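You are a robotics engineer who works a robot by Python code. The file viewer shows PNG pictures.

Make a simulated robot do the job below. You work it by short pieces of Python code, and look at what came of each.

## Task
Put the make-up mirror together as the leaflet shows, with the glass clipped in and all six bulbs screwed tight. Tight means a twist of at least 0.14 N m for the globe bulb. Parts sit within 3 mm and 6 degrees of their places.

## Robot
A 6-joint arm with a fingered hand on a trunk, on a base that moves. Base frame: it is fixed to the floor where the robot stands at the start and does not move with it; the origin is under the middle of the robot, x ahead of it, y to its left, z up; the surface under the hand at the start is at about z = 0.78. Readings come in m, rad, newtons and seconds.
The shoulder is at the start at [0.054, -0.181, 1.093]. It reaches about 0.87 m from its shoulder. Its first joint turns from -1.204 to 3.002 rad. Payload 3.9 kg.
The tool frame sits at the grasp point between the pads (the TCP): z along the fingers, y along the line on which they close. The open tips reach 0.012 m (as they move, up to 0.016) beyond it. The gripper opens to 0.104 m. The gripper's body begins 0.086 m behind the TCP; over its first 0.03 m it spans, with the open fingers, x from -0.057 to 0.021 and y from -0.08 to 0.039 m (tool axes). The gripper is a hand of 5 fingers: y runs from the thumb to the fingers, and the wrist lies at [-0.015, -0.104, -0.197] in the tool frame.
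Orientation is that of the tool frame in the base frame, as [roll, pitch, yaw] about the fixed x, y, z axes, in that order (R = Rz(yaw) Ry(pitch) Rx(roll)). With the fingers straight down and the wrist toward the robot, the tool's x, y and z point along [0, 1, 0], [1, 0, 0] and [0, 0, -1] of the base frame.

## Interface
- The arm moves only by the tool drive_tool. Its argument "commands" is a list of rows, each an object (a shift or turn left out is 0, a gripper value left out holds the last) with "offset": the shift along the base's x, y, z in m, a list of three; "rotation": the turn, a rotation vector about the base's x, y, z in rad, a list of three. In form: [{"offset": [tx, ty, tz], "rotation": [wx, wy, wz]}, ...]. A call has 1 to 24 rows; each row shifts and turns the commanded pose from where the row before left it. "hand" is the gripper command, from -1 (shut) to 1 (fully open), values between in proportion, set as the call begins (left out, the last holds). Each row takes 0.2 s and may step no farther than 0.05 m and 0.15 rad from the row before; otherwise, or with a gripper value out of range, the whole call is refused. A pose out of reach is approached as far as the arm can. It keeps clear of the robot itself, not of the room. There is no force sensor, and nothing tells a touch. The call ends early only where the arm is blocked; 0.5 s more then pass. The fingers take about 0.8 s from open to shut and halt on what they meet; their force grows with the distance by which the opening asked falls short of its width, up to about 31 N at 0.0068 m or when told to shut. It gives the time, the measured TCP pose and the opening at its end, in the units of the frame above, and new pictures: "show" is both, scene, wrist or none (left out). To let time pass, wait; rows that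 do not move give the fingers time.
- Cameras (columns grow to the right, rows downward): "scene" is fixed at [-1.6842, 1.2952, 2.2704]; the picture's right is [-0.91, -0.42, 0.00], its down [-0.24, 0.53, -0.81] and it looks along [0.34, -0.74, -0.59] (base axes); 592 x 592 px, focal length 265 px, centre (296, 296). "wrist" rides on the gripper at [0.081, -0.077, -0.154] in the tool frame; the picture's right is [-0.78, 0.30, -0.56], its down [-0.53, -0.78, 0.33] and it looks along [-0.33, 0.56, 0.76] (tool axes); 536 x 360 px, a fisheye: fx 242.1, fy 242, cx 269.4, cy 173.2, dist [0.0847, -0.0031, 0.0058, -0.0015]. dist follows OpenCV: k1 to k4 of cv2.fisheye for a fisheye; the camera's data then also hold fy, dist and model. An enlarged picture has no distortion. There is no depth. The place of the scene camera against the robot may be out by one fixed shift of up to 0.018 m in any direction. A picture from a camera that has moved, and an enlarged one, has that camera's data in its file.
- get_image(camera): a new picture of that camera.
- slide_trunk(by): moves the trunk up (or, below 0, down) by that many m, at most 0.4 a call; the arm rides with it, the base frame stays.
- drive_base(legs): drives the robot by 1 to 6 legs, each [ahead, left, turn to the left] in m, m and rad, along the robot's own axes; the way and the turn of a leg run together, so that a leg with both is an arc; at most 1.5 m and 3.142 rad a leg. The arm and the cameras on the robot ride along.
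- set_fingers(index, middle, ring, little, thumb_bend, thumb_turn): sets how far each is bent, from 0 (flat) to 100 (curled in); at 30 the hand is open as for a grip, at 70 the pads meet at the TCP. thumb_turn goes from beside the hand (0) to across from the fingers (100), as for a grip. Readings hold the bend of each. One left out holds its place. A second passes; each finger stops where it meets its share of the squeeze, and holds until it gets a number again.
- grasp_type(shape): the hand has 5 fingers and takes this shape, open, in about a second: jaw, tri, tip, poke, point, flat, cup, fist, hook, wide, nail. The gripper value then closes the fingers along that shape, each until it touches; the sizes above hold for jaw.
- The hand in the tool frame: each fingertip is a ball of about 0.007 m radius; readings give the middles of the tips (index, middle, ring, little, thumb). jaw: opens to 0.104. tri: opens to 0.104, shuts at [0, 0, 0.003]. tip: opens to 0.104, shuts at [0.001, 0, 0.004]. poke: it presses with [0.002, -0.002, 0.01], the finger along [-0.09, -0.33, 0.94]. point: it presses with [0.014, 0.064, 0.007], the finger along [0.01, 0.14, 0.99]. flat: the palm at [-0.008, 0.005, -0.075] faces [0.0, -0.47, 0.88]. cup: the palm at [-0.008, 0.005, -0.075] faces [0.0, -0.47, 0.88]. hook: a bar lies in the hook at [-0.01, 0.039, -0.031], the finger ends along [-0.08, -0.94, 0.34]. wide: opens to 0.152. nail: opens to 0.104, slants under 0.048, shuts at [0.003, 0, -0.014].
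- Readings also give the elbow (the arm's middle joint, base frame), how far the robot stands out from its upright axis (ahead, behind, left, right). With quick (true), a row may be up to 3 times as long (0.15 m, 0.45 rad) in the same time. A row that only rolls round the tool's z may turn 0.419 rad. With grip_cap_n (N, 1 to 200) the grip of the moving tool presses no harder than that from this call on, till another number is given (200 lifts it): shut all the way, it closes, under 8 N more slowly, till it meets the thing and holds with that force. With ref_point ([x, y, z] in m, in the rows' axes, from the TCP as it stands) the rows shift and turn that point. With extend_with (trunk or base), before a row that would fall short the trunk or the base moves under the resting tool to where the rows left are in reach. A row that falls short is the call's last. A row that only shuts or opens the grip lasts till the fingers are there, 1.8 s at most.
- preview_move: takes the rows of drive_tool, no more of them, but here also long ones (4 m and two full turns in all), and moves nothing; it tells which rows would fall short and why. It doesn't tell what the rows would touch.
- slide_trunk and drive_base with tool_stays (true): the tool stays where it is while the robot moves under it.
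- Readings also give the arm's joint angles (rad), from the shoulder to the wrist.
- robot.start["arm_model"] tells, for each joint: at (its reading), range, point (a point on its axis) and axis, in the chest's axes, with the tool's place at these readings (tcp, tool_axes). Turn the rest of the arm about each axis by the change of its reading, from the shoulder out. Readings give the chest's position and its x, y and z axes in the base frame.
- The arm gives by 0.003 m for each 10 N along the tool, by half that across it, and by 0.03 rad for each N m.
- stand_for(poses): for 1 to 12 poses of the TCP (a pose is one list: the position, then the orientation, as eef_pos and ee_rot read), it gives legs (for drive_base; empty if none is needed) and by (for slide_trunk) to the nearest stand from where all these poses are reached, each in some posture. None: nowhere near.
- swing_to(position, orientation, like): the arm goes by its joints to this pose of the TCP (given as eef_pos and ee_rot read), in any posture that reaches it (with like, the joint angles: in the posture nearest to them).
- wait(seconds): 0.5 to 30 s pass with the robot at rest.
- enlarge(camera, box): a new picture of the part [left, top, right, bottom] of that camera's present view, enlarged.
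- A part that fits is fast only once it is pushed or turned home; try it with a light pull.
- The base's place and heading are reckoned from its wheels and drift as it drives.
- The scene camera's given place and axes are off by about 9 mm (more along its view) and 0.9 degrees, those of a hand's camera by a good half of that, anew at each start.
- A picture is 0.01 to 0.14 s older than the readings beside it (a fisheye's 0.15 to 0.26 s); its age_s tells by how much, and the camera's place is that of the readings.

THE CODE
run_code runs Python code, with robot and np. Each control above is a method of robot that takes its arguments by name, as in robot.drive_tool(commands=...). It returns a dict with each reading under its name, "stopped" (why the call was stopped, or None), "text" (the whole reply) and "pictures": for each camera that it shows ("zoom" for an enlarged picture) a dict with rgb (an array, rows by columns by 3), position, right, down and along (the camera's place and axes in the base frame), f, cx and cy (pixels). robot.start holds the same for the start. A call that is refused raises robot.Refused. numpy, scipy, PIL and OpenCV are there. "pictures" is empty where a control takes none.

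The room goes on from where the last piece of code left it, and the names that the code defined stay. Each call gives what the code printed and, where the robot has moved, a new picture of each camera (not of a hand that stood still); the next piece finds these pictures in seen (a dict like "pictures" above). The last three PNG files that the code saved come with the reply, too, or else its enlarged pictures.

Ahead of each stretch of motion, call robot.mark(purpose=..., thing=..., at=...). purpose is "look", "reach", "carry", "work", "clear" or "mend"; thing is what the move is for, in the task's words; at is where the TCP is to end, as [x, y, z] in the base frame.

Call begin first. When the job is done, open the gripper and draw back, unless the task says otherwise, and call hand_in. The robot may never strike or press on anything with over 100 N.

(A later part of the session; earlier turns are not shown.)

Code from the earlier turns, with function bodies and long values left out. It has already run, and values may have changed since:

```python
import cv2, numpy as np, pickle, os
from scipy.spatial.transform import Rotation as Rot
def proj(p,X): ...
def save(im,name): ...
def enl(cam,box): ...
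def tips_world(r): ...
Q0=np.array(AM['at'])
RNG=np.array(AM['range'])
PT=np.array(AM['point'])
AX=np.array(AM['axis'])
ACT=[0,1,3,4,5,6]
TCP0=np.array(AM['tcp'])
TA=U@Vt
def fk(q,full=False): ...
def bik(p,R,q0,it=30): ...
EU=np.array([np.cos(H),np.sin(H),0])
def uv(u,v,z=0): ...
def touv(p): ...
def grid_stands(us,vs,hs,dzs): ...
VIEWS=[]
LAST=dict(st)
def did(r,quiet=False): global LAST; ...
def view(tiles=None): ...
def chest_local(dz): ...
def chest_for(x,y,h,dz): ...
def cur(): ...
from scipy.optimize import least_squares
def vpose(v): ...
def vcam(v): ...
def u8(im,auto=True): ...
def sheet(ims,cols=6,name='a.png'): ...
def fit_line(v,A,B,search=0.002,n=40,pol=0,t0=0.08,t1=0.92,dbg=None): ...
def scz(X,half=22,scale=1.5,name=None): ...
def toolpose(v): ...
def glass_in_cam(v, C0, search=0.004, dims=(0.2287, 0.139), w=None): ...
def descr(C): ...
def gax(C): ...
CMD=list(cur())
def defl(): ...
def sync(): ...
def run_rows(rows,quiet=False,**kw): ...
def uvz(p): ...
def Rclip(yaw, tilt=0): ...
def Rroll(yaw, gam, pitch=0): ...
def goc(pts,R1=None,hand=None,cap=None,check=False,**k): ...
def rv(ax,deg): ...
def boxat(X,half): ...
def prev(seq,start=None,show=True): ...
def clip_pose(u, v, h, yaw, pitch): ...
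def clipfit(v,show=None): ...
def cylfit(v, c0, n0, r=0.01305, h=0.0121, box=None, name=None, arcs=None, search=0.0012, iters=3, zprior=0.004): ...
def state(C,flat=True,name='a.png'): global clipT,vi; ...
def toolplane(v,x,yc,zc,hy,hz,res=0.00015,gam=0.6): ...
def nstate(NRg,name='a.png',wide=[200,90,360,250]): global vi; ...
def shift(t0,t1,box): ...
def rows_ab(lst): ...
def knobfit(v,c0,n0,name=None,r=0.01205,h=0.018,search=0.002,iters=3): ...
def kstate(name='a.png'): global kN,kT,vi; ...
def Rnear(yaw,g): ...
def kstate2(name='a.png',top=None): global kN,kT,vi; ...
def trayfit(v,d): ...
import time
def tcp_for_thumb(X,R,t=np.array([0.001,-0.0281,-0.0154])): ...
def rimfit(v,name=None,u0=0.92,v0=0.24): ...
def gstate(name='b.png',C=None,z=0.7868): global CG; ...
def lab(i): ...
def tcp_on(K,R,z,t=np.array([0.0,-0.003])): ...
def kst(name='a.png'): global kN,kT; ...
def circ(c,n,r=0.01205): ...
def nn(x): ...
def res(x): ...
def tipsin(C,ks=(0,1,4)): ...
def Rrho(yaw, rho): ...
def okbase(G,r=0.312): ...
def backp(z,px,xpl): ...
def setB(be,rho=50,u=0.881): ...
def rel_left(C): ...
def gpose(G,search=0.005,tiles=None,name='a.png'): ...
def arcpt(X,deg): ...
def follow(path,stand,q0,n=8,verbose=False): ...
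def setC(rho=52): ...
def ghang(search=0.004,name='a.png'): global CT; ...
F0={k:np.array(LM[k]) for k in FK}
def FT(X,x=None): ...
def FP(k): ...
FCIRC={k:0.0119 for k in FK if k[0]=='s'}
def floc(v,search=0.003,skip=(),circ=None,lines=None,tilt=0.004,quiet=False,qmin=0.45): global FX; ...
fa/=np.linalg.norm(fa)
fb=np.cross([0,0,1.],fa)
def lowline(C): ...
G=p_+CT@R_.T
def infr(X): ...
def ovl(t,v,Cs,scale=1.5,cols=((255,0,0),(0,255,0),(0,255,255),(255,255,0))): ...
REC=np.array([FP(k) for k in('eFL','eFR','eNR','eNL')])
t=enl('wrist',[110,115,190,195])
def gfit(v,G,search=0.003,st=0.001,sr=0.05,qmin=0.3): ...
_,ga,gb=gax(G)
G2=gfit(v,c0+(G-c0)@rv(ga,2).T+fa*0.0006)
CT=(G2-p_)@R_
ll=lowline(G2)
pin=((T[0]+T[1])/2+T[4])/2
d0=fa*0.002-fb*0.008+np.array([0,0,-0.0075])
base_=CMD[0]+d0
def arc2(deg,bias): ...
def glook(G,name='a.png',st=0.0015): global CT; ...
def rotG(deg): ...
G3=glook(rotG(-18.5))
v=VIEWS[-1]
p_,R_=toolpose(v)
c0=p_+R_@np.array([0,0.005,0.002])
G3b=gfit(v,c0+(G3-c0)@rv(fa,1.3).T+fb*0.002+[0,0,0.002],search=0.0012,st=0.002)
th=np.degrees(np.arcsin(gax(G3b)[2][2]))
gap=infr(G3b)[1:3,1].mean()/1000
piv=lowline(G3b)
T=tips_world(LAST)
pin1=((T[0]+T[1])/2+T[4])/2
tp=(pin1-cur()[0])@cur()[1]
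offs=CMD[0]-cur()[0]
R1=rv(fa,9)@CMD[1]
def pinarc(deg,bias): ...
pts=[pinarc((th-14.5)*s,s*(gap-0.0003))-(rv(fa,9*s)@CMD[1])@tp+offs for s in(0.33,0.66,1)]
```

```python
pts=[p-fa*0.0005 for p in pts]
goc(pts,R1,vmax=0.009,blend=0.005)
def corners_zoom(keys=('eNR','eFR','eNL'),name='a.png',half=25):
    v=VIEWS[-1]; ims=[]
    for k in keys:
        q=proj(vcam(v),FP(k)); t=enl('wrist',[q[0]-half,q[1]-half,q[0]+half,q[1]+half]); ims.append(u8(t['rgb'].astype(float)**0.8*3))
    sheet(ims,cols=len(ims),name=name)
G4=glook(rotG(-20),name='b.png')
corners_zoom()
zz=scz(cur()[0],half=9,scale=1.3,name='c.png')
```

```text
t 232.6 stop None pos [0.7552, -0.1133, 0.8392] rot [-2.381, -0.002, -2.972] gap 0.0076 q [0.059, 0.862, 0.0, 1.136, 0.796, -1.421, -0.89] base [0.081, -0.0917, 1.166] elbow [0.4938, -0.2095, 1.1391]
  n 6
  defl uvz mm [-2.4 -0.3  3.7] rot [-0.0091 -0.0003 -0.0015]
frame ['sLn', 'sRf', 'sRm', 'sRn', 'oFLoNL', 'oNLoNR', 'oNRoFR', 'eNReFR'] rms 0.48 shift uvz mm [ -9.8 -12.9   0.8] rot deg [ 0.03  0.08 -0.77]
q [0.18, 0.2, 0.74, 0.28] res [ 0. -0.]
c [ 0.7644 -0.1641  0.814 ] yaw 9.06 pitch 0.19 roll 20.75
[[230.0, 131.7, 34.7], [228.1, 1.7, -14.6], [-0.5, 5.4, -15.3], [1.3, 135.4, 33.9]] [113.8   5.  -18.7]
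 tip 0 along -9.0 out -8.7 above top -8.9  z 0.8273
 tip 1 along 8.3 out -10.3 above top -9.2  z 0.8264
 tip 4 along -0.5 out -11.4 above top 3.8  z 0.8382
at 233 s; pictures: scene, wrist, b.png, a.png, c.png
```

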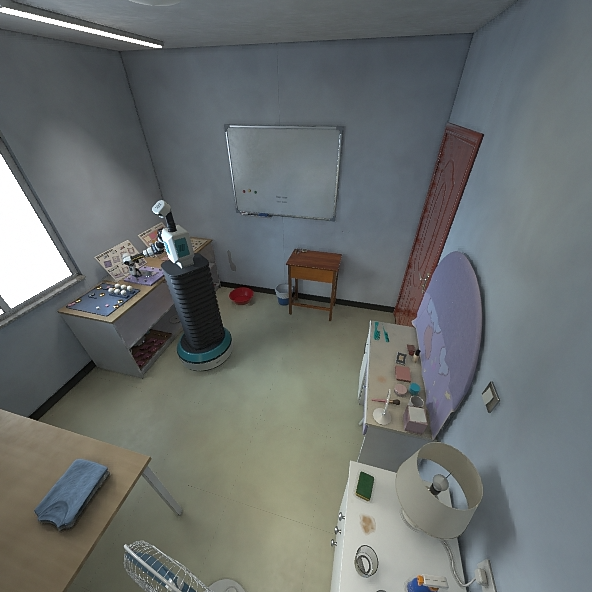

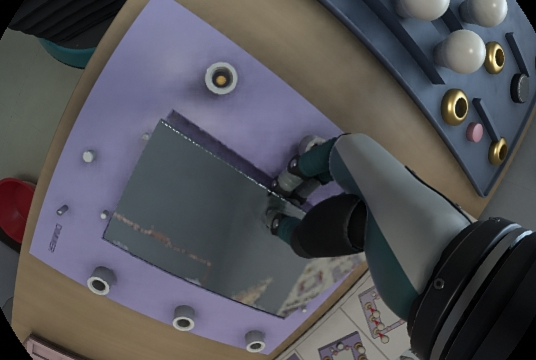

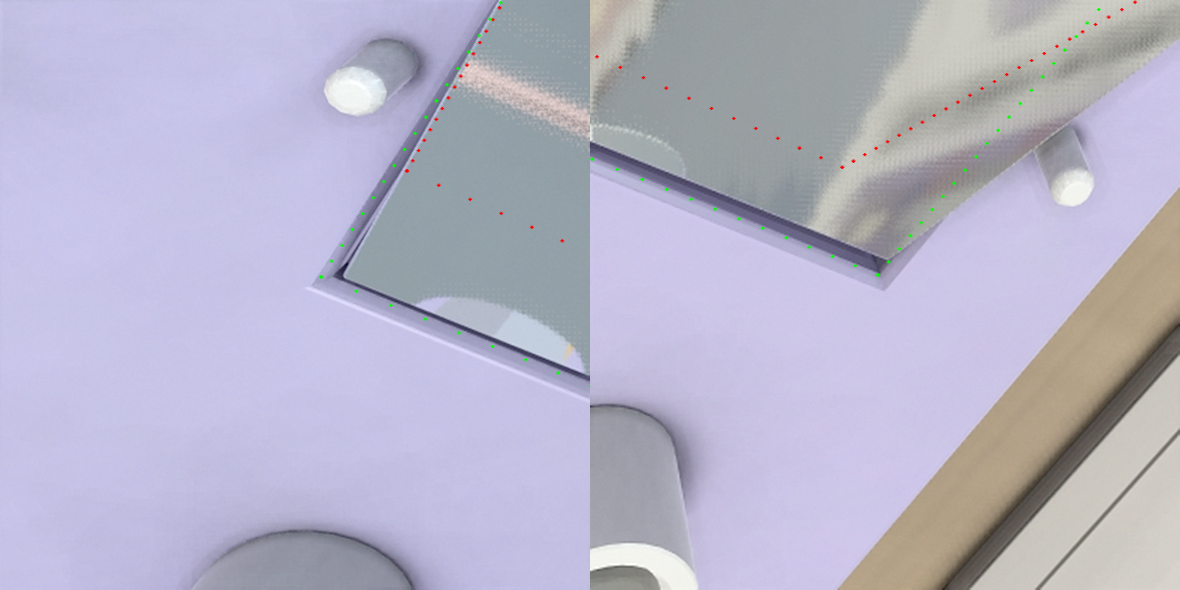

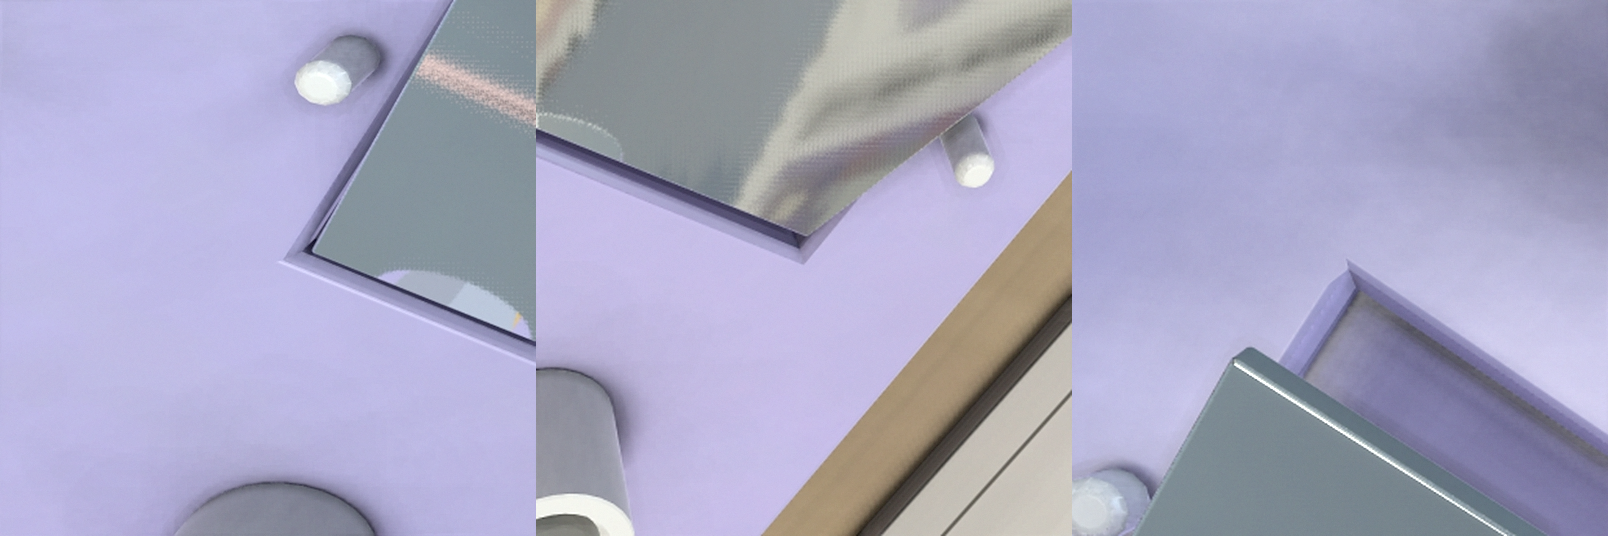

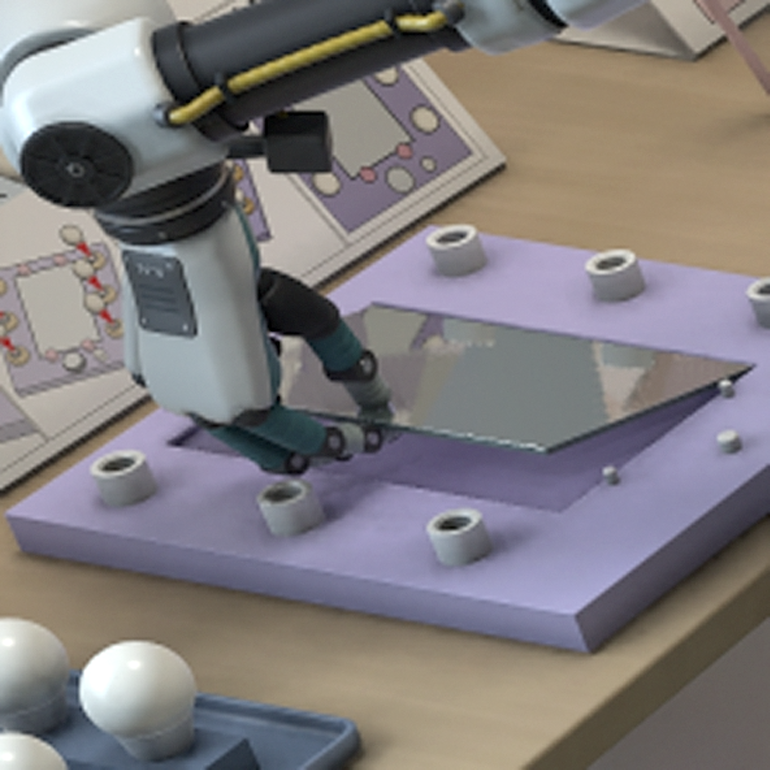

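```python
robot.mark(purpose='clear',thing='glass (let down into the recess)',at=[float(x) for x in CMD[0]+fb*0.015-[0,0,0.015]])
did(robot.set_fingers(thumb_bend=10)); defl(); print(LAST['fingertips'],LAST['bend'])
v=view([[100,100,200,200],[230,150,320,240],[130,200,260,330],[60,180,170,290]])
floc(v,search=0.003,skip=('eFReFL','oFRoFL'))
def Gth(th,gap=0.001):
    o=(FP('eNR')+FP('eFR'))/2+fb*gap+[0,0,-0.0038]; b=fb*np.cos(np.radians(th))+np.array([0,0,np.sin(np.radians(th))]); n=np.cross(fa,b)
    return np.array([o+n*0.004+fa*sa*0.11435+b*sb*0.139 for sa,sb in((1,1),(1,0),(-1,0),(-1,1))])
G5=glass_in_cam(v,Gth(15,0.002),search=0.003); descr(G5); print(infr(G5).round(1).tolist()); rel_left(G5)
print(infr(tips_world(LAST)).round(1))
save(cv2.resize(u8(v['tiles'][1]['rgb'].astype(float)**0.6*10),None,fx=1.4,fy=1.4),'a.png')
```

```text
t 233.6 stop None pos [0.7545, -0.1132, 0.8373] rot [-2.385, -0.002, -2.972] gap 0.0698 q [0.059, 0.862, 0.0, 1.133, 0.799, -1.415, -0.892] base [0.081, -0.0918, 1.166] elbow [0.4958, -0.2105, 1.137]
  defl uvz mm [-3.1 -0.1  1.8] rot [-0.0051 -0.0004 -0.0015]
[[0.0082, 0.0145, 0.0038], [-0.0087, 0.0168, 0.0038], [-0.025, -0.0034, -0.0645], [-0.0361, -0.0054, -0.0705], [-0.0115, -0.0669, -0.0031]] [64.0, 63.0, 100.0, 100.0, 17.0, 100.0]
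frame ['sLn', 'sRf', 'sRm', 'sRn', 'oFLoNL', 'oNLoNR', 'oNRoFR', 'eFLeNL', 'eNReFR'] rms 0.51 shift uvz mm [-11.  -13.    0.1] rot deg [ 0.02  0.09 -0.69]
edges q [0.16, 0.94, 0.7, 0.62] res [-0.  0. -0.  0.  0. -0.]
c [ 0.7641 -0.1642  0.8181] yaw 10.35 pitch -0.23 roll 12.81
[[229.5, 137.2, 29.3], [230.3, 1.7, -1.5], [1.6, 0.2, -0.6], [0.8, 135.7, 30.2]]
 tip 0 along -8.5 out -9.6 above top -7.0  z 0.8246
 tip 1 along 8.4 out -8.5 above top -8.8  z 0.8230
 tip 4 along 10.5 out -49.4 above top 64.6  z 0.8855
[[106.7 128.6  20.9]
 [123.6 130.2  19.3]
 [140.2 162.3  82.8]
 [151.3 164.9  88.5]
 [126.3  74.   81.7]]
at 234 s; pictures: scene, wrist, a.png
```

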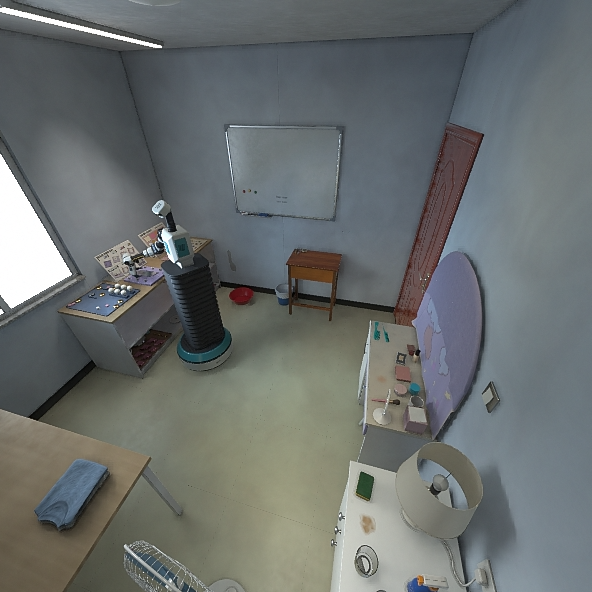

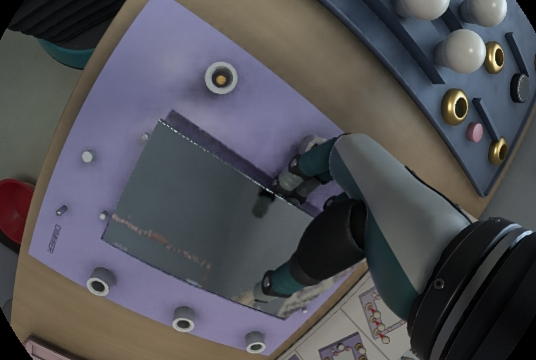

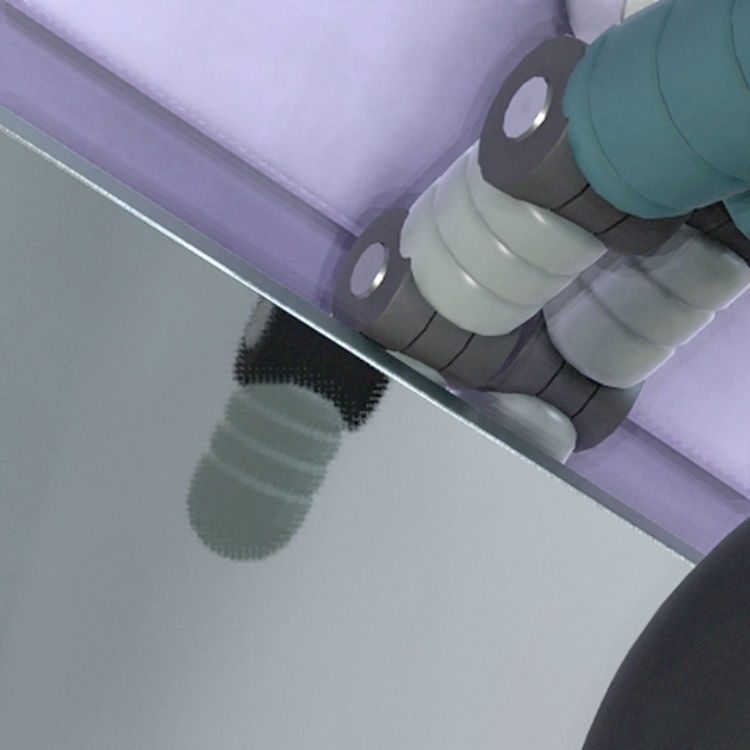

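```python
_,ga,gb=gax(G5); Xc=(G5[0]+G5[3])/2-np.cross(ga,gb)*0.004
p0,R0=cur(); tc=(Xc-p0)@R0; Xc_cmd=CMD[0]+CMD[1]@tc
rows=[]; pa,Ra=CMD[0].copy(),CMD[1].copy()
seq=[(4,0,-0.3),(11,0,-1),(18,0,-1.8),(25,0,-2.6),(31,0.5,-3.2),(33,2.5,-3.5),(33,5.5,-3.5),(33,8.5,-3.5),(33,11,-3.5),(33,13,-3.5)]
for deg,db,dz in seq:
    Rb=rv(fa,deg)@CMD[1]; pb=Xc_cmd+fb*db/1000+[0,0,dz/1000]-Rb@tc
    rows.append(dict(offset=[float(x) for x in pb-pa],rotation=[float(x) for x in Rot.from_matrix(Rb@Ra.T).as_rotvec()])); pa,Ra=pb,Rb
t=robot.preview_move(commands=rows)['text']; print(t)
if t.startswith('every'):
    run_rows(rows); defl()
    v=view([[60,60,180,180],[230,150,320,240],[130,200,260,330],[30,150,170,290],[150,100,260,210]])
    floc(v,search=0.003,skip=('eFReFL','oFRoFL'))
    print(infr(tips_world(LAST)).round(1))
    save(cv2.resize(u8(v['tiles'][1]['rgb'].astype(float)**0.6*10),None,fx=1.4,fy=1.4),'b.png')
    corners_zoom()
```

```text
every row is in reach
fingertips at the last pose, as now bent (base frame): [[0.744, -0.089, 0.817], [0.761, -0.085, 0.817], [0.778, -0.09, 0.888], [0.789, -0.088, 0.893], [0.777, -0.164, 0.838]]
t 236.8 stop None pos [0.7538, -0.1006, 0.8248] rot [-2.966, -0.001, -2.967] gap 0.0745 q [-0.188, 1.089, 0.0, 1.058, 1.724, -0.993, -1.306] base [0.081, -0.0918, 1.166] elbow [0.5134, -0.2664, 1.1959]
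  defl uvz mm [-1.6  0.8  3.2] rot [-0.0001 -0.0027  0.0016]
frame ['oFLoNL', 'oNLoNR', 'eFLeNL', 'eNLeNR'] rms 0.60 shift uvz mm [ -7.2 -16.4   5.5] rot deg [-0.06  0.1  -0.63]
[[104.5 150.6  10.8]
 [120.9 150.2   9.2]
 [137.5 144.6  79.7]
 [148.6 143.7  86. ]
 [124.3  66.2  33.1]]
Traceback (most recent call last):
  File "code196", line 15, in <module>
    corners_zoom()
    ~~~~~~~~~~~~^^
  File "code194", line 6, in corners_zoom
    q=proj(vcam(v),FP(k)); t=enl('wrist',[q[0]-half,q[1]-half,q[0]+half,q[1]+half]); ims.append(u8(t['rgb'].astype(float)**0.8*3))
                             ~~~^^^^^^^^^^^^^^^^^^^^^^^^^^^^^^^^^^^^^^^^^^^^^^^^^^^
  File "code6", line 56, in enl
    def enl(cam,box): return robot.enlarge(camera=cam,box=[float(b) for b in box])['pictures']['zoom']
                             ~~~~~~~~~~~~~^^^^^^^^^^^^^^^^^^^^^^^^^^^^^^^^^^^^^^^^
Refused: 365.3628906215778 is not a number from 0 to 360
at 237 s; pictures: scene, wrist, b.png
```

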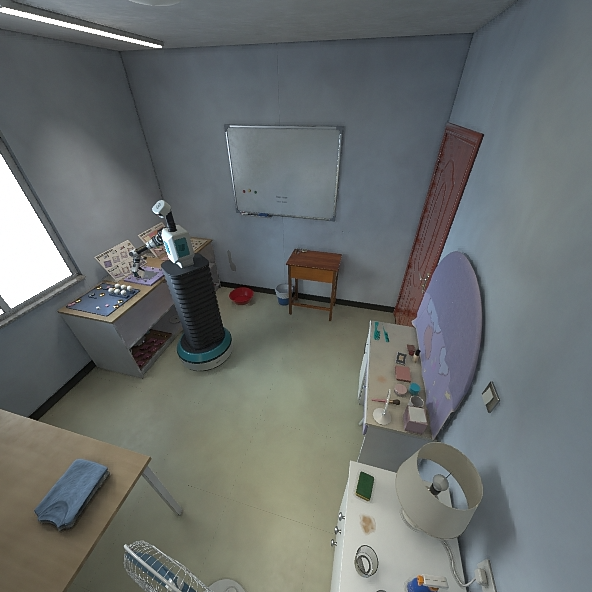

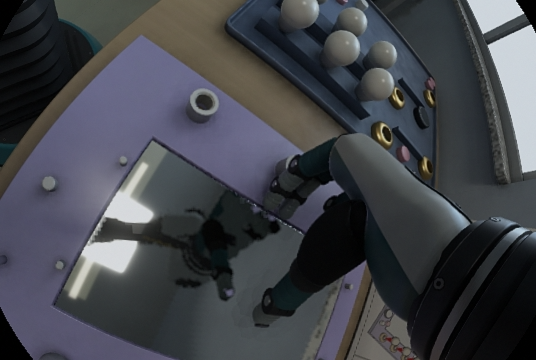

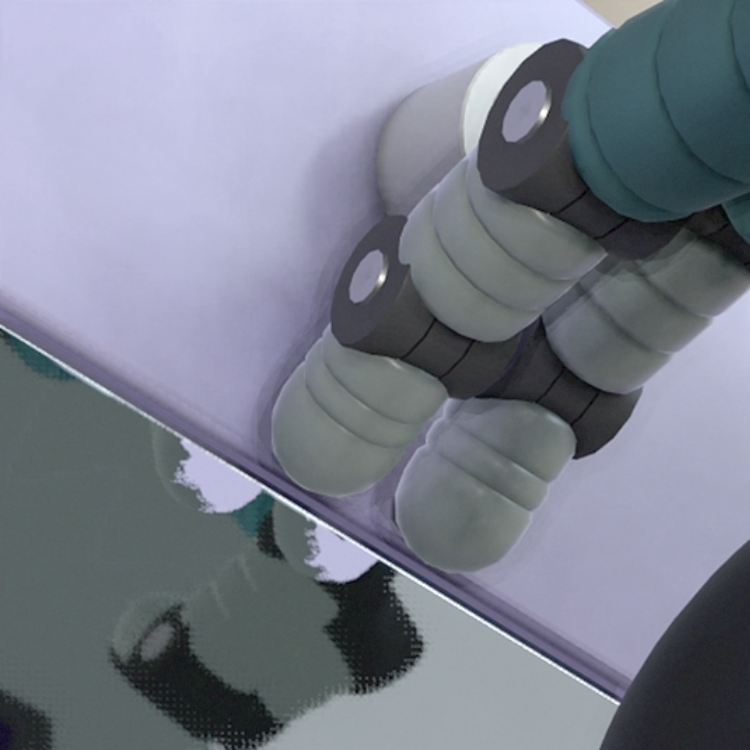

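```python
def box_at(X,half,v=None):
    q=proj(vcam(v or VIEWS[-1]),np.array(X)); x=float(np.clip(q[0],half,536-half)); y=float(np.clip(q[1],half,360-half)); return [x-half,y-half,x+half,y+half]
def zooms(Xs,half=25,name='a.png',gam=(0.8,3)):
    ims=[u8(enl('wrist',box_at(X,half))['rgb'].astype(float)**gam[0]*gam[1]) for X in Xs]; sheet(ims,cols=min(3,len(ims)),name=name)
FX=np.array([*uv(-0.0105,-0.0125,0.001),0,0,np.radians(-0.72)])
FCIRC.update(pnl=0.0026,pnr=0.0026,pfl=0.0026,pfr=0.0026,k1=0.0047)
v=VIEWS[-1]
for k in('sLn','pnl','pnr','k1','pfr'): v['tiles'].append(enl('wrist',box_at(FP(k),30)))
floc(v,search=0.004,skip=('eFReFL','oFRoFL'))
zooms([FP('eNL'),FP('eNR'),FP('eFR')],half=22)
G6=glass_in_cam(v,Gth(0,0.0014),search=0.0015); descr(G6); print(infr(G6).round(1).tolist())
zz=scz(FP('eNL')*0.5+FP('eFR')*0.5,half=12,scale=1.5,name='c.png')
```

```text
frame ['sLn', 'pnl', 'pnr', 'pfl', 'k1', 'oFLoNL', 'oNLoNR', 'eFLeNL', 'eNLeNR'] rms 1.12 shift uvz mm [ -9.5 -12.7   0.2] rot deg [ 0.01  0.01 -0.74]
edges q [0.7, 0.28, 0.98, 0.74] res [-0.9 -1.1  2.2  0.2 -1.1 -0.3  0.4  1.9]
c [ 0.7659 -0.1624  0.8038] yaw 10.00 pitch -0.06 roll -0.15
[[230.5, 139.2, -0.1], [230.5, 0.2, 0.3], [1.8, 0.1, 0.5], [1.8, 139.1, 0.1]]
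at 237 s; pictures: a.png, c.png
```

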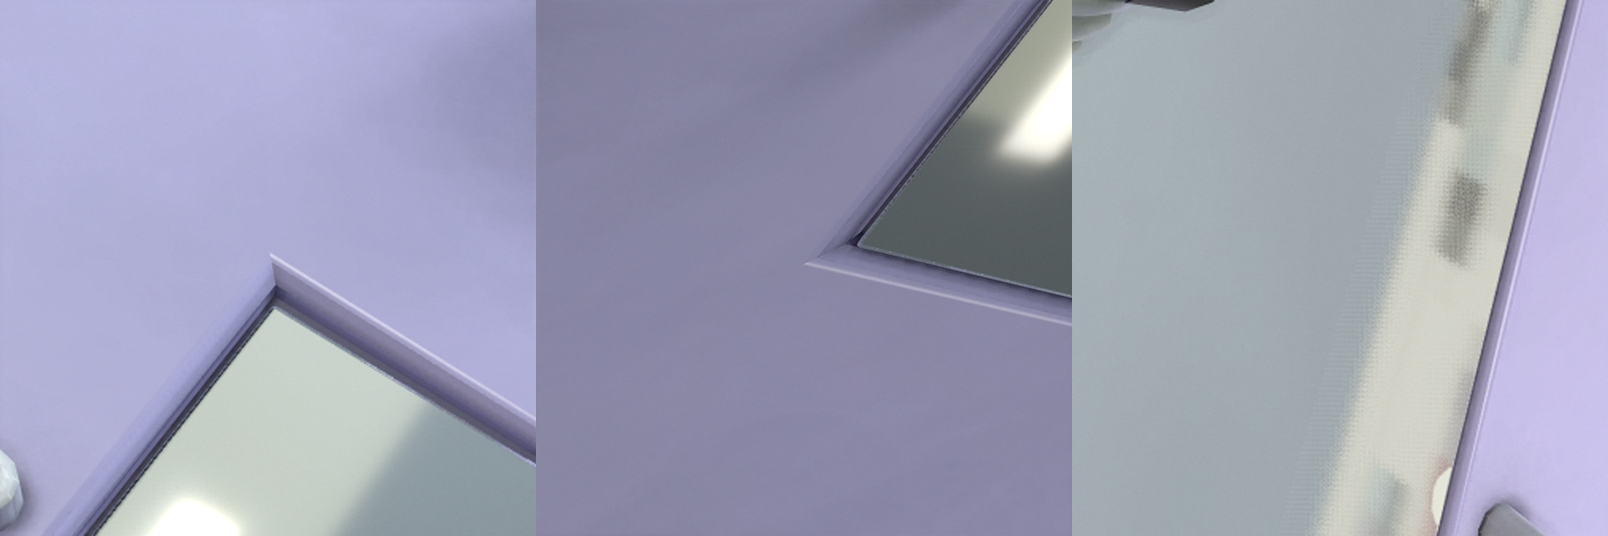

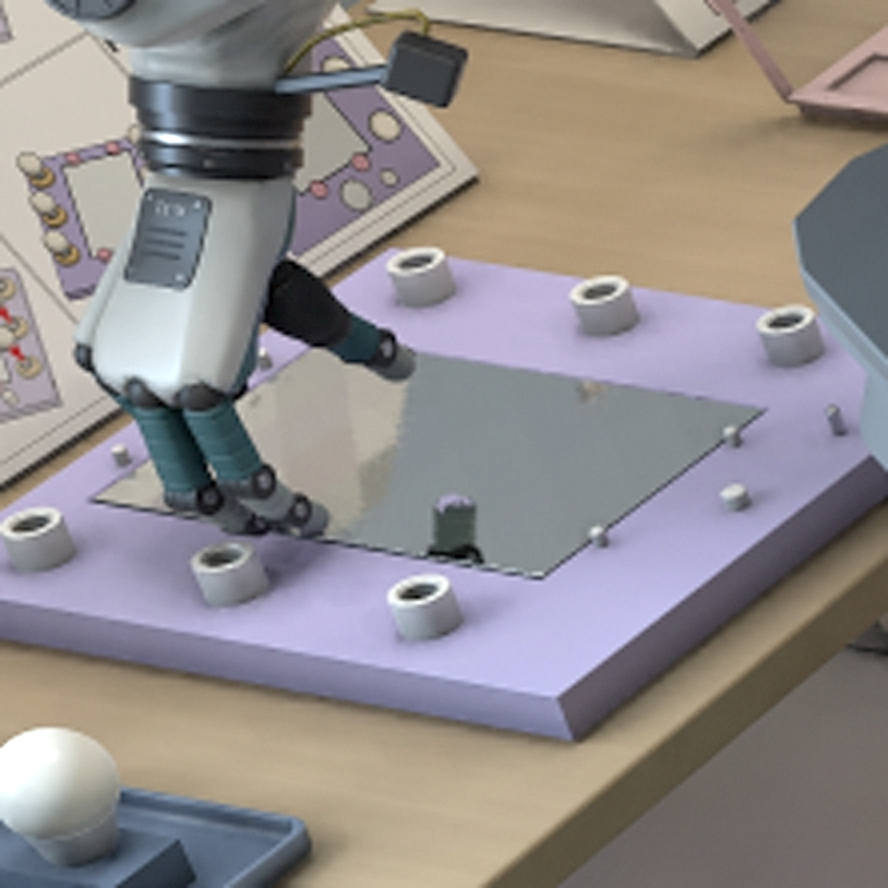

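```python
p_,R_,ax_,pt_=fk(np.array(LAST['joint angles']),True)
print('j7 axis in tool',(ax_[5]@R_).round(3),'point',((pt_[5]-p_)@R_).round(4),'wrist',((pt_[4]-p_)@R_).round(4))
print('seg',np.linalg.norm(pt_[2]-pt_[1]).round(3),np.linalg.norm(pt_[4]-pt_[2]).round(3),pt_[:2].round(3),AX.round(2))
bx,by,bh=LAST['robot x, y, heading']; print(LAST['trunk travel left (down, up)'],LAST['chest position'],chest_for(bx,by,bh,0.25)[0])
ch=chest_for(bx,by,bh,0.25); rng=np.random.default_rng(0); SAMP=[]
qmid=np.array([0.4,0.45,0,1.3,0.1,-1.2,0.3]); pm,Rm=fk(qmid); pm=ch[0]+ch[1]@pm; Rm=ch[1]@Rm
t0=time.time()
print(prev([(CMD[0]+[0,0,0.05],Rrho(0,25)),(pm,Rm)]))
for i in range(260):
    q=np.array([rng.uniform(-0.6,1.1),rng.uniform(-0.38,0.3),0,rng.uniform(0.6,2.3),rng.uniform(-0.8,0.5),rng.uniform(-1.5,-0.9),rng.uniform(-0.3,1.0)])
    seq=[(CMD[0]+[0,0,0.05],Rrho(0,25)),(pm,Rm)]
    for s in(0.33,0.66,1):
        p,R=fk(qmid+(q-qmid)*s); seq.append((ch[0]+ch[1]@p,ch[1]@R))
    p0,R0=CMD; rows=[]
    for p1,R1 in seq:
        rows.append(dict(offset=[float(x) for x in p1-p0],rotation=[float(x) for x in Rot.from_matrix(R1@R0.T).as_rotvec()])); p0,R0=p1,R1
    t=robot.preview_move(commands=rows)['text']
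    SAMP.append((q,0 if t.startswith('every') else 1 if "meet the robot" in t else 2))
    if time.time()-t0>100: break
print(len(SAMP),np.bincount([s[1] for s in SAMP]),time.time()-t0)
im=np.full((500,1500,3),255,np.uint8)
for q,c in SAMP:
    k=int((q[3]-0.6)/1.7*3); x=int(k*500+(q[0]+0.6)/1.7*480+10); y=int((0.3-q[1])/0.68*480+10); cv2.circle(im,(x,y),4,[(0,160,0),(255,0,0),(0,0,255)][c],-1)
for k in range(3):
    cv2.line(im,(k*500,0),(k*500,500),(0,0,0)); cv2.line(im,(int(k*500+0.6/1.7*480+10),0),(int(k*500+0.6/1.7*480+10),500),(200,200,200))
cv2.line(im,(0,int(0.3/0.68*480+10)),(1500,int(0.3/0.68*480+10)),(200,200,200)); save(im,'a.png')
```

```text
j7 axis in tool [-0.     0.602  0.799] point [-0.015  -0.0714 -0.1534] wrist [-0.015  -0.1045 -0.1973]
seg 0.332 0.317 [[ 0.037 -0.11   0.001]
 [ 0.037 -0.18   0.001]] [[-0.   -1.    0.  ]
 [-0.45 -0.   -0.89]
 [ 0.    0.    0.  ]
 [ 0.27 -0.95 -0.13]
 [ 0.3  -0.05  0.95]
 [-0.04 -1.   -0.04]
 [ 0.73 -0.   -0.68]]
[-0.452, 0.005] [0.0719, -0.1181, 1.3484] [ 0.0698 -0.1179  1.3478]
every row is in reach
True
260 [179  81] 54.00911521911621
at 237 s; pictures: scene, wrist, a.png
```

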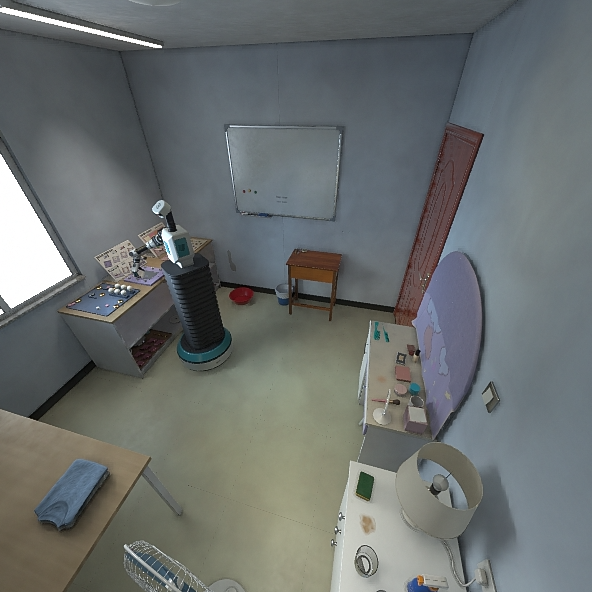

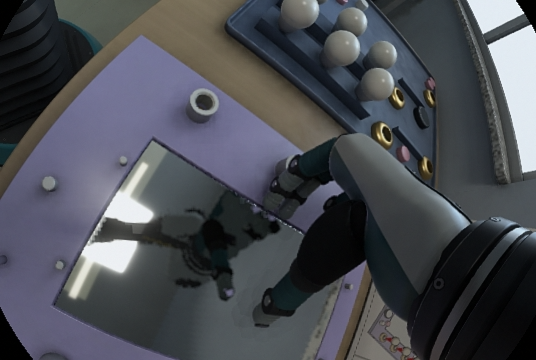

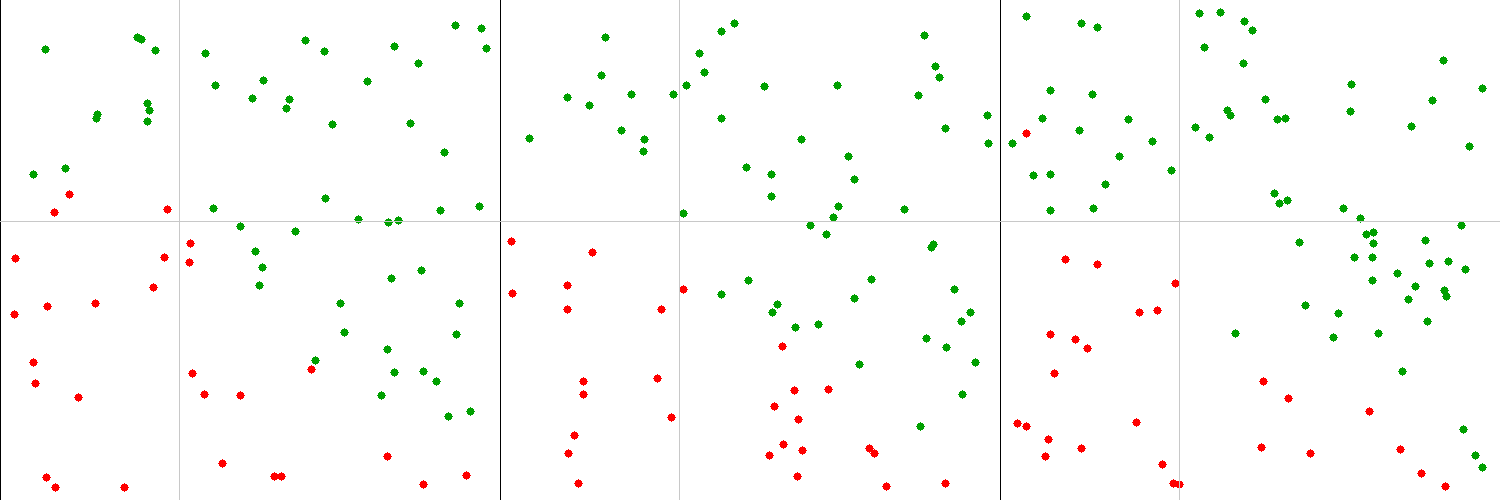

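```python
def chests(stands):
    Rh=Rot.from_euler('z',stands[:,2:3]).as_matrix(); pit,cx=chest_local(stands[:,3])
    return np.c_[stands[:,:2],1.0978+stands[:,3]]+Rh[:,:,0]*cx[:,None], Rh@Rot.from_euler('y',pit[:,None]).as_matrix()
WT=np.array([-0.015,-0.1045,-0.1973])
def qmargin(q):
    lim=np.minimum(q-RNG[:,0],RNG[:,1]-q); lim[...,3]=np.minimum(lim[...,3],(q[...,3]-0.35)*0.6); m=lim[...,ACT].min(-1)
    m=np.minimum(m,(q[...,1]-np.where(q[...,0]<0,0.05,0.03-0.33*q[...,0]))*1.5+0.05); m=np.minimum(m,1.45-q[...,1]); m=np.minimum(m,-q[...,5]-0.25)
    return m
def feas(ch,p,R,seed=None):
    cp,cR=ch; n=len(cp); pc=np.einsum('nji,nj->ni',cR,np.array(p)-cp); Rc=cR.transpose(0,2,1)@R
    w=pc+Rc@WT-np.array([0.037,-0.18,0.001]); d=np.linalg.norm(w,axis=1); idx=np.where((d<0.648)&(d>0.2))[0]
    m=np.full(n,-1.0); Q=np.zeros((n,7))
    for s in ([seed] if seed is not None else [])+[qmid,np.array([0.0,0.9,0,1.5,1.0,-1.2,-0.8])]:
        if len(idx)==0: break
        q,e,pt=bik(pc[idx],Rc[idx],s[idx] if np.ndim(s)==2 else np.tile(s,(len(idx),1)),it=18)
        mm=np.where(e<1e-3,qmargin(q),-1); el=np.einsum('nij,nj->ni',cR[idx],pt[:,2])+cp[idx]
        mm=np.where((el@EU>0.44)&(el[:,2]<0.925)|(el[:,2]<0.86),-1,mm)
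        g=mm>m[idx]; m[idx[g]]=mm[g]; Q[idx[g]]=q[g]; idx=idx[m[idx]<0]
    return m,Q
SITES=dict(cD=(0.70,0.24),cB=(1.015,0.285),cC=(0.929,-0.008),rA=(1.02,0.24),rB=(1.011,0.02),rC=(0.889,0.101),rD=(0.869,-0.014),rE=(0.642,0.145),rF=(0.624,0.211),blk=(0.981,0.131),sil=(0.75,0.28))
SZ={k:0.798 for k in SITES}
for k in('pfl','pfr','pnl','pnr','k1','k2','sLf','sLm','sLn','sRf','sRm','sRn'): SITES[k]=tuple(touv(F0[k])); SZ[k]=0.82
S,G=grid_stands([0.12,0.195],np.arange(-0.45,0.31,0.075),np.arange(20,111,15),[-0.08,0.0,0.08,0.16,0.24]); CH=chests(S); print(len(S))
PSI=np.arange(-75,106,15); t0=time.time(); COV={}
for k,(u_,v_) in SITES.items():
    M=np.zeros((len(S),len(PSI)))
    for j,ps in enumerate(PSI):
        m1,Q=feas(CH,uv(u_,v_,SZ[k]),Rclip(ps)); m2,_=feas(CH,uv(u_,v_,0.88),Rclip(ps),seed=Q); M[:,j]=np.minimum(m1,m2)
    COV[k]=M
    if time.time()-t0>150: print('cut',k); break
print(time.time()-t0)
ok={k:(M>0.08).any(1) for k,M in COV.items()}
cnt=sum(o.astype(int) for o in ok.values())
for i in np.argsort(-cnt)[:12]: print(G[i].round(3),cnt[i],'miss',[k for k in ok if not ok[k][i]])
```

```text
770
117.70445489883423
[ 0.195 -0.075 50.     0.24 ] 14 miss ['cB', 'rA', 'rB', 'blk', 'pnr', 'k2', 'sRf', 'sRm', 'sRn']
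[ 0.195  0.    35.     0.24 ] 14 miss ['cB', 'cC', 'rA', 'rB', 'rF', 'blk', 'pnr', 'k2', 'sRn']
[ 0.195 -0.15  50.     0.24 ] 14 miss ['cB', 'cC', 'rA', 'rB', 'rC', 'blk', 'sil', 'sRm', 'sRn']
[ 0.195 -0.225 50.     0.24 ] 14 miss ['cD', 'cB', 'cC', 'rA', 'rB', 'rC', 'rF', 'blk', 'sil']
[ 0.195 -0.225 65.     0.24 ] 14 miss ['cB', 'rA', 'rB', 'rC', 'blk', 'sil', 'sRf', 'sRm', 'sRn']
[ 0.12  0.   35.    0.24] 14 miss ['cB', 'cC', 'rA', 'rB', 'rC', 'rD', 'blk', 'sil', 'k2']
[ 0.12  0.15 20.    0.16] 13 miss ['cB', 'cC', 'rA', 'rB', 'rC', 'blk', 'pfl', 'pfr', 'sRf', 'sRn']
[ 0.12  -0.225 50.     0.24 ] 13 miss ['cD', 'cB', 'cC', 'rA', 'rB', 'rC', 'rD', 'rF', 'blk', 'sil']
[ 0.12   0.075 20.     0.08 ] 13 miss ['cB', 'cC', 'rA', 'rB', 'rE', 'rF', 'blk', 'pnr', 'k1', 'k2']
[ 0.195 -0.15  35.     0.24 ] 13 miss ['cD', 'cB', 'cC', 'rA', 'rB', 'rC', 'rE', 'rF', 'blk', 'sil']
[ 0.195 -0.3   65.     0.24 ] 13 miss ['cD', 'cB', 'cC', 'rA', 'rB', 'rC', 'rF', 'blk', 'sil', 'sRm']
[ 0.195  0.15  20.     0.16 ] 13 miss ['cB', 'rA', 'rB', 'rF', 'blk', 'pnl', 'pnr', 'k1', 'k2', 'sRn']
at 237 s; pictures: none, as the robot has not moved
```

```python
keys=list(SITES); OK=np.stack([ok[k] for k in keys],1).reshape(-1,5,len(keys)); Gb=G[::5,:3]
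cov=OK.any(1)
for i in np.argsort(-cov.sum(1))[:14]: print(Gb[i].round(3),cov[i].sum(),'miss',[k for j,k in enumerate(keys) if not cov[i,j]])
print()
for k in('cB','rA','rB','blk','cC'):
    idx=np.where(ok[k])[0]; sc=cnt[idx]+0.1*(COV[k][idx]>0.08).sum(1)
    print(k,len(idx))
    for i in idx[np.argsort(-sc)[:5]]: print('   ',G[i].round(3),PSI[COV[k][i]>0.08],[q for q in keys if ok[q][i]])
```

```text
[ 0.195 -0.225 50.   ] 21 miss ['cB', 'rA']
[ 0.195  0.15  20.   ] 20 miss ['cB', 'rF', 'sRn']
[ 0.195  0.225 20.   ] 20 miss ['rA', 'pnr', 'k2']
[ 0.12  -0.225 50.   ] 19 miss ['cB', 'rA', 'rB', 'blk']
[ 0.195 -0.3   65.   ] 19 miss ['cB', 'rA', 'blk', 'sRm']
[ 0.195 -0.15  50.   ] 19 miss ['cB', 'rA', 'sRm', 'sRn']
[ 0.12   0.225 20.   ] 19 miss ['cB', 'rA', 'rB', 'sRf']
[ 0.12  0.15 20.  ] 19 miss ['cB', 'rA', 'rB', 'blk']
[ 0.12  -0.075 35.   ] 19 miss ['cB', 'rA', 'rB', 'blk']
[ 0.195 -0.3   50.   ] 18 miss ['cB', 'rA', 'rB', 'blk', 'sil']
[ 0.12   0.075 20.   ] 18 miss ['cB', 'rA', 'rB', 'rF', 'blk']
[ 0.195 -0.225 65.   ] 18 miss ['cB', 'rA', 'sRf', 'sRm', 'sRn']
[ 0.195 -0.375 65.   ] 18 miss ['cB', 'rA', 'rB', 'blk', 'sil']
[ 0.12 -0.15 50.  ] 18 miss ['cB', 'rA', 'rB', 'blk', 'sRn']

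cB 57
    [ 0.195  0.3   20.     0.   ] [ 0 15] ['cB', 'cC', 'rA', 'rB', 'rC', 'rD', 'rF', 'blk', 'pfl', 'pfr', 'sLf']
    [ 0.195  0.3   35.     0.08 ] [-15   0  15  30] ['cD', 'cB', 'cC', 'rA', 'rB', 'rC', 'rD', 'blk', 'sil']
    [ 0.195  0.225 35.     0.   ] [-30 -15   0  15  30  45] ['cD', 'cB', 'cC', 'rA', 'rB', 'rC', 'rD', 'blk']
    [ 0.195  0.3   35.     0.   ] [-45 -30  30  45  60] ['cB', 'cC', 'rA', 'rB', 'rC', 'rD', 'blk', 'sil']
    [ 0.195  0.15  65.     0.16 ] [15] ['cD', 'cB', 'rA', 'rB', 'rC', 'rF', 'blk', 'sil']
rA 64
    [ 0.195  0.3   20.     0.   ] [-15   0  15] ['cB', 'cC', 'rA', 'rB', 'rC', 'rD', 'rF', 'blk', 'pfl', 'pfr', 'sLf']
    [ 0.195  0.3   35.     0.08 ] [-15   0  15  30] ['cD', 'cB', 'cC', 'rA', 'rB', 'rC', 'rD', 'blk', 'sil']
    [ 0.195  0.3   35.     0.   ] [-45 -30  30  45] ['cB', 'cC', 'rA', 'rB', 'rC', 'rD', 'blk', 'sil']
    [ 0.195  0.225 35.     0.   ] [-30 -15  30  45] ['cD', 'cB', 'cC', 'rA', 'rB', 'rC', 'rD', 'blk']
    [ 0.195  0.15  65.     0.16 ] [ 0 15 30] ['cD', 'cB', 'rA', 'rB', 'rC', 'rF', 'blk', 'sil']
rB 92
    [ 0.195  0.3   20.     0.   ] [-30 -15   0  15] ['cB', 'cC', 'rA', 'rB', 'rC', 'rD', 'rF', 'blk', 'pfl', 'pfr', 'sLf']
    [ 0.195  0.225 20.     0.   ] [-30 -15   0  15] ['cC', 'rB', 'rD', 'rE', 'blk', 'pfl', 'pfr', 'sLf', 'sLm', 'sRf']
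    [ 0.195  0.    65.     0.16 ] [-30 -15   0  15  30  45] ['cD', 'cC', 'rB', 'rC', 'rD', 'rE', 'rF', 'blk', 'sil']
    [ 0.195 -0.15  80.     0.16 ] [-15   0  15  30  45] ['cD', 'cC', 'rB', 'rC', 'rD', 'rE', 'rF', 'blk', 'sil']
    [ 0.195 -0.075 65.     0.16 ] [-15   0  15  30] ['cD', 'cC', 'rB', 'rC', 'rD', 'rE', 'rF', 'blk', 'sil']
blk 126
    [ 0.195  0.3   20.     0.08 ] [-30 -15   0  15] ['cD', 'cC', 'rC', 'rD', 'rE', 'rF', 'blk', 'sil', 'pfl', 'sLf', 'sLm']
    [ 0.195  0.3   20.     0.   ] [-60 -45  30  45] ['cB', 'cC', 'rA', 'rB', 'rC', 'rD', 'rF', 'blk', 'pfl', 'pfr', 'sLf']
    [ 0.195  0.225 35.     0.16 ] [ 0 15] ['cD', 'cC', 'rC', 'rD', 'rE', 'rF', 'blk', 'sil', 'pfl', 'pfr', 'sLf']
    [ 0.195  0.225 20.     0.08 ] [-15   0  15  30] ['cC', 'rC', 'rD', 'rE', 'blk', 'pfl', 'pfr', 'sLf', 'sLm', 'sRf']
    [ 0.195  0.225 20.     0.   ] [-45  30  45] ['cC', 'rB', 'rD', 'rE', 'blk', 'pfl', 'pfr', 'sLf', 'sLm', 'sRf']
cC 216
    [ 0.195 -0.075 50.     0.24 ] [-15   0  15  30  45] ['cD', 'cC', 'rC', 'rD', 'rE', 'rF', 'sil', 'pfl', 'pfr', 'pnl', 'k1', 'sLf', 'sLm', 'sLn']
    [ 0.195 -0.225 65.     0.24 ] [15 30] ['cD', 'cC', 'rD', 'rE', 'rF', 'pfl', 'pfr', 'pnl', 'pnr', 'k1', 'k2', 'sLf', 'sLm', 'sLn']
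    [ 0.195 -0.15  65.     0.24 ] [-15   0  15  30  45  60] ['cD', 'cC', 'rC', 'rD', 'rE', 'rF', 'sil', 'pfl', 'pnl', 'k1', 'sLf', 'sLm', 'sLn']
    [ 0.195  0.15  20.     0.16 ] [-30 -15   0  15  30] ['cD', 'cC', 'rC', 'rD', 'rE', 'sil', 'pfl', 'pfr', 'sLf', 'sLm', 'sLn', 'sRf', 'sRm']
    [ 0.195  0.075 35.     0.24 ] [-15   0  15  30] ['cD', 'cC', 'rC', 'rD', 'rE', 'rF', 'sil', 'pfl', 'pfr', 'sLf', 'sLm', 'sLn', 'sRf']
at 237 s; pictures: none, as the robot has not moved
```

```python
AXn=np.array([a/np.linalg.norm(a) if np.linalg.norm(a)>0 else a for a in np.array(AX,float)]); PTn=np.array(PT,float); Q0n=np.array(Q0,float)
def rotv(w,th,x): 
    c,s=np.cos(th)[...,None],np.sin(th)[...,None]; return x*c+np.cross(w,x)*s+w*(x@w)[...,None]*(1-c)
def sp1(w,p,q):
    return np.arctan2(np.cross(p,q)@w,(p*q).sum(-1)-(p@w)*(q@w))
def sp2(w1,w2,p,q,sg):
    k=w1@w2; a=(k*(p@w2)-q@w1)/(k*k-1); b=(k*(q@w1)-p@w2)/(k*k-1); n=np.cross(w1,w2)
    g2=((p*p).sum(-1)-a*a-b*b-2*a*b*k)/(n@n); g=sg*np.sqrt(np.maximum(g2,0)); z=a[...,None]*w1+b[...,None]*w2+g[...,None]*n
    return sp1(w1,z,q),sp1(w2,p,z),g2>0
wrap=lambda a:(a+np.pi)%(2*np.pi)-np.pi
SH=PTn[1]; W0=PTn[5]; WT=(W0-TCP0)@TA
def aik(pc,Rc,s1=1,s2=1):
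    W=pc+Rc@WT; d2=((W-SH)**2).sum(-1); w=AXn[3]; u=W0-PTn[3]; vv=SH-PTn[3]; up=u-w*(u@w); vp=vv-w*(vv@w)
    dp2=d2-((u-vv)@w)**2; th0=sp1(w,up,vp); c=(up@up+vp@vp-dp2)/(2*np.linalg.norm(up)*np.linalg.norm(vp)); ok=np.abs(c)<1
    t4=wrap(th0-np.arccos(np.clip(c,-1,1)))
    W1=PTn[3]+rotv(w,t4,np.broadcast_to(u,W.shape))
    t1,t2,o=sp2(AXn[0],AXn[1],W1-SH,W-SH,s1); ok&=o
    M=Rc@TA.T
    def back(x): return rotv(AXn[3],-t4,rotv(AXn[1],-t2,rotv(AXn[0],-t1,x)))
    a7=np.broadcast_to(AXn[6],W.shape); t5,t6,o=sp2(AXn[4],AXn[5],a7,back(M@AXn[6]),s2); ok&=o
    e=np.cross(AXn[6],AXn[5]); t7=sp1(AXn[6],np.broadcast_to(e,W.shape),rotv(AXn[5],-t6,rotv(AXn[4],-t5,back(M@e))))
    q=wrap(np.stack([t1,t2,0*t1,t4,t5,t6,t7],-1)+Q0n); el=SH+rotv(AXn[0],t1,rotv(AXn[1],t2,np.broadcast_to(PTn[3]-SH,W.shape)))
    return q,ok,el
for qt in(np.array(LAST['joint angles']),qmid,np.array([0.25,-0.086,0,1.485,-0.742,-1.227,1.0])):
    p,R=fk(qt); print(qt)
    for s1 in(1,-1):
        for s2 in(1,-1): q,o,el=aik(p[None],R[None],s1,s2); print('  ',s1,s2,q[0].round(3),o)
```

```text
[-0.188  1.089  0.     1.058  1.724 -0.993 -1.306]
   1 1 [-0.075  0.929  0.     0.702  1.729 -1.011 -1.657] [ True]
   1 -1 [-0.075  0.929  0.     0.702 -1.413  1.011  1.484] [ True]
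   -1 1 [-1.941  2.007  0.     0.702 -2.171 -1.05  -2.356] [ True]
   -1 -1 [-1.941  2.007  0.     0.702  0.971  1.05   0.786] [ True]
[ 0.4   0.45  0.    1.3   0.1  -1.2   0.3 ]
   1 1 [ 0.409  0.454  0.     1.203  0.109 -1.112  0.285] [ True]
   1 -1 [ 0.409  0.454  0.     1.203 -3.033  1.112 -2.857] [ True]
   -1 1 [-1.363  2.428  0.     1.203  0.759 -0.118  1.997] [ True]
   -1 -1 [-1.363  2.428  0.     1.203 -2.382  0.118 -1.145] [ True]
[ 0.25  -0.086  0.     1.485 -0.742 -1.227  1.   ]
   1 1 [ 0.25  -0.124  0.     1.564 -0.763 -1.286  0.944] [ True]
   1 -1 [ 0.25  -0.124  0.     1.564  2.379  1.286 -2.197] [ True]
   -1 1 [-1.364  2.927  0.     1.564  0.866 -0.704  2.92 ] [ True]
   -1 -1 [-1.364  2.927  0.     1.564 -2.276  0.704 -0.221] [ True]
at 237 s; pictures: none, as the robot has not moved
```

```python
def ldist(i,j):
    n=np.cross(AXn[i],AXn[j]); return abs((PTn[j]-PTn[i])@n)/np.linalg.norm(n)
print([round(ldist(i,j),4) for i,j in((0,1),(1,3),(3,4),(4,5),(5,6))])
print(PTn.round(4),AXn.round(3),Q0n)
print(np.linalg.norm(np.cross(W0-PTn[4],AXn[4])),np.linalg.norm(np.cross(W0-PTn[6],AXn[6])))
```

```text
[np.float64(0.0), np.float64(0.3309), np.float64(0.0299), np.float64(0.0), np.float64(0.0)]
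[[ 0.0369 -0.1102  0.0008]
 [ 0.0369 -0.1798  0.0009]
 [ 0.1214 -0.1502 -0.0419]
 [ 0.3321 -0.081  -0.1152]
 [ 0.3889 -0.0769 -0.0312]
 [ 0.4492 -0.1486  0.1625]
 [ 0.4893 -0.1487  0.1249]] [[-0.    -1.     0.001]
 [-0.452 -0.001 -0.892]
 [ 0.     0.     0.   ]
 [ 0.267 -0.954 -0.134]
 [ 0.304 -0.049  0.951]
 [-0.039 -0.999 -0.039]
 [ 0.73  -0.002 -0.684]] [ 1.0996 -0.304   0.      1.7376 -0.3243 -2.0139 -0.0553]
0.061795036245766204 1.7604331965415056e-05
at 237 s; pictures: none, as the robot has not moved
```

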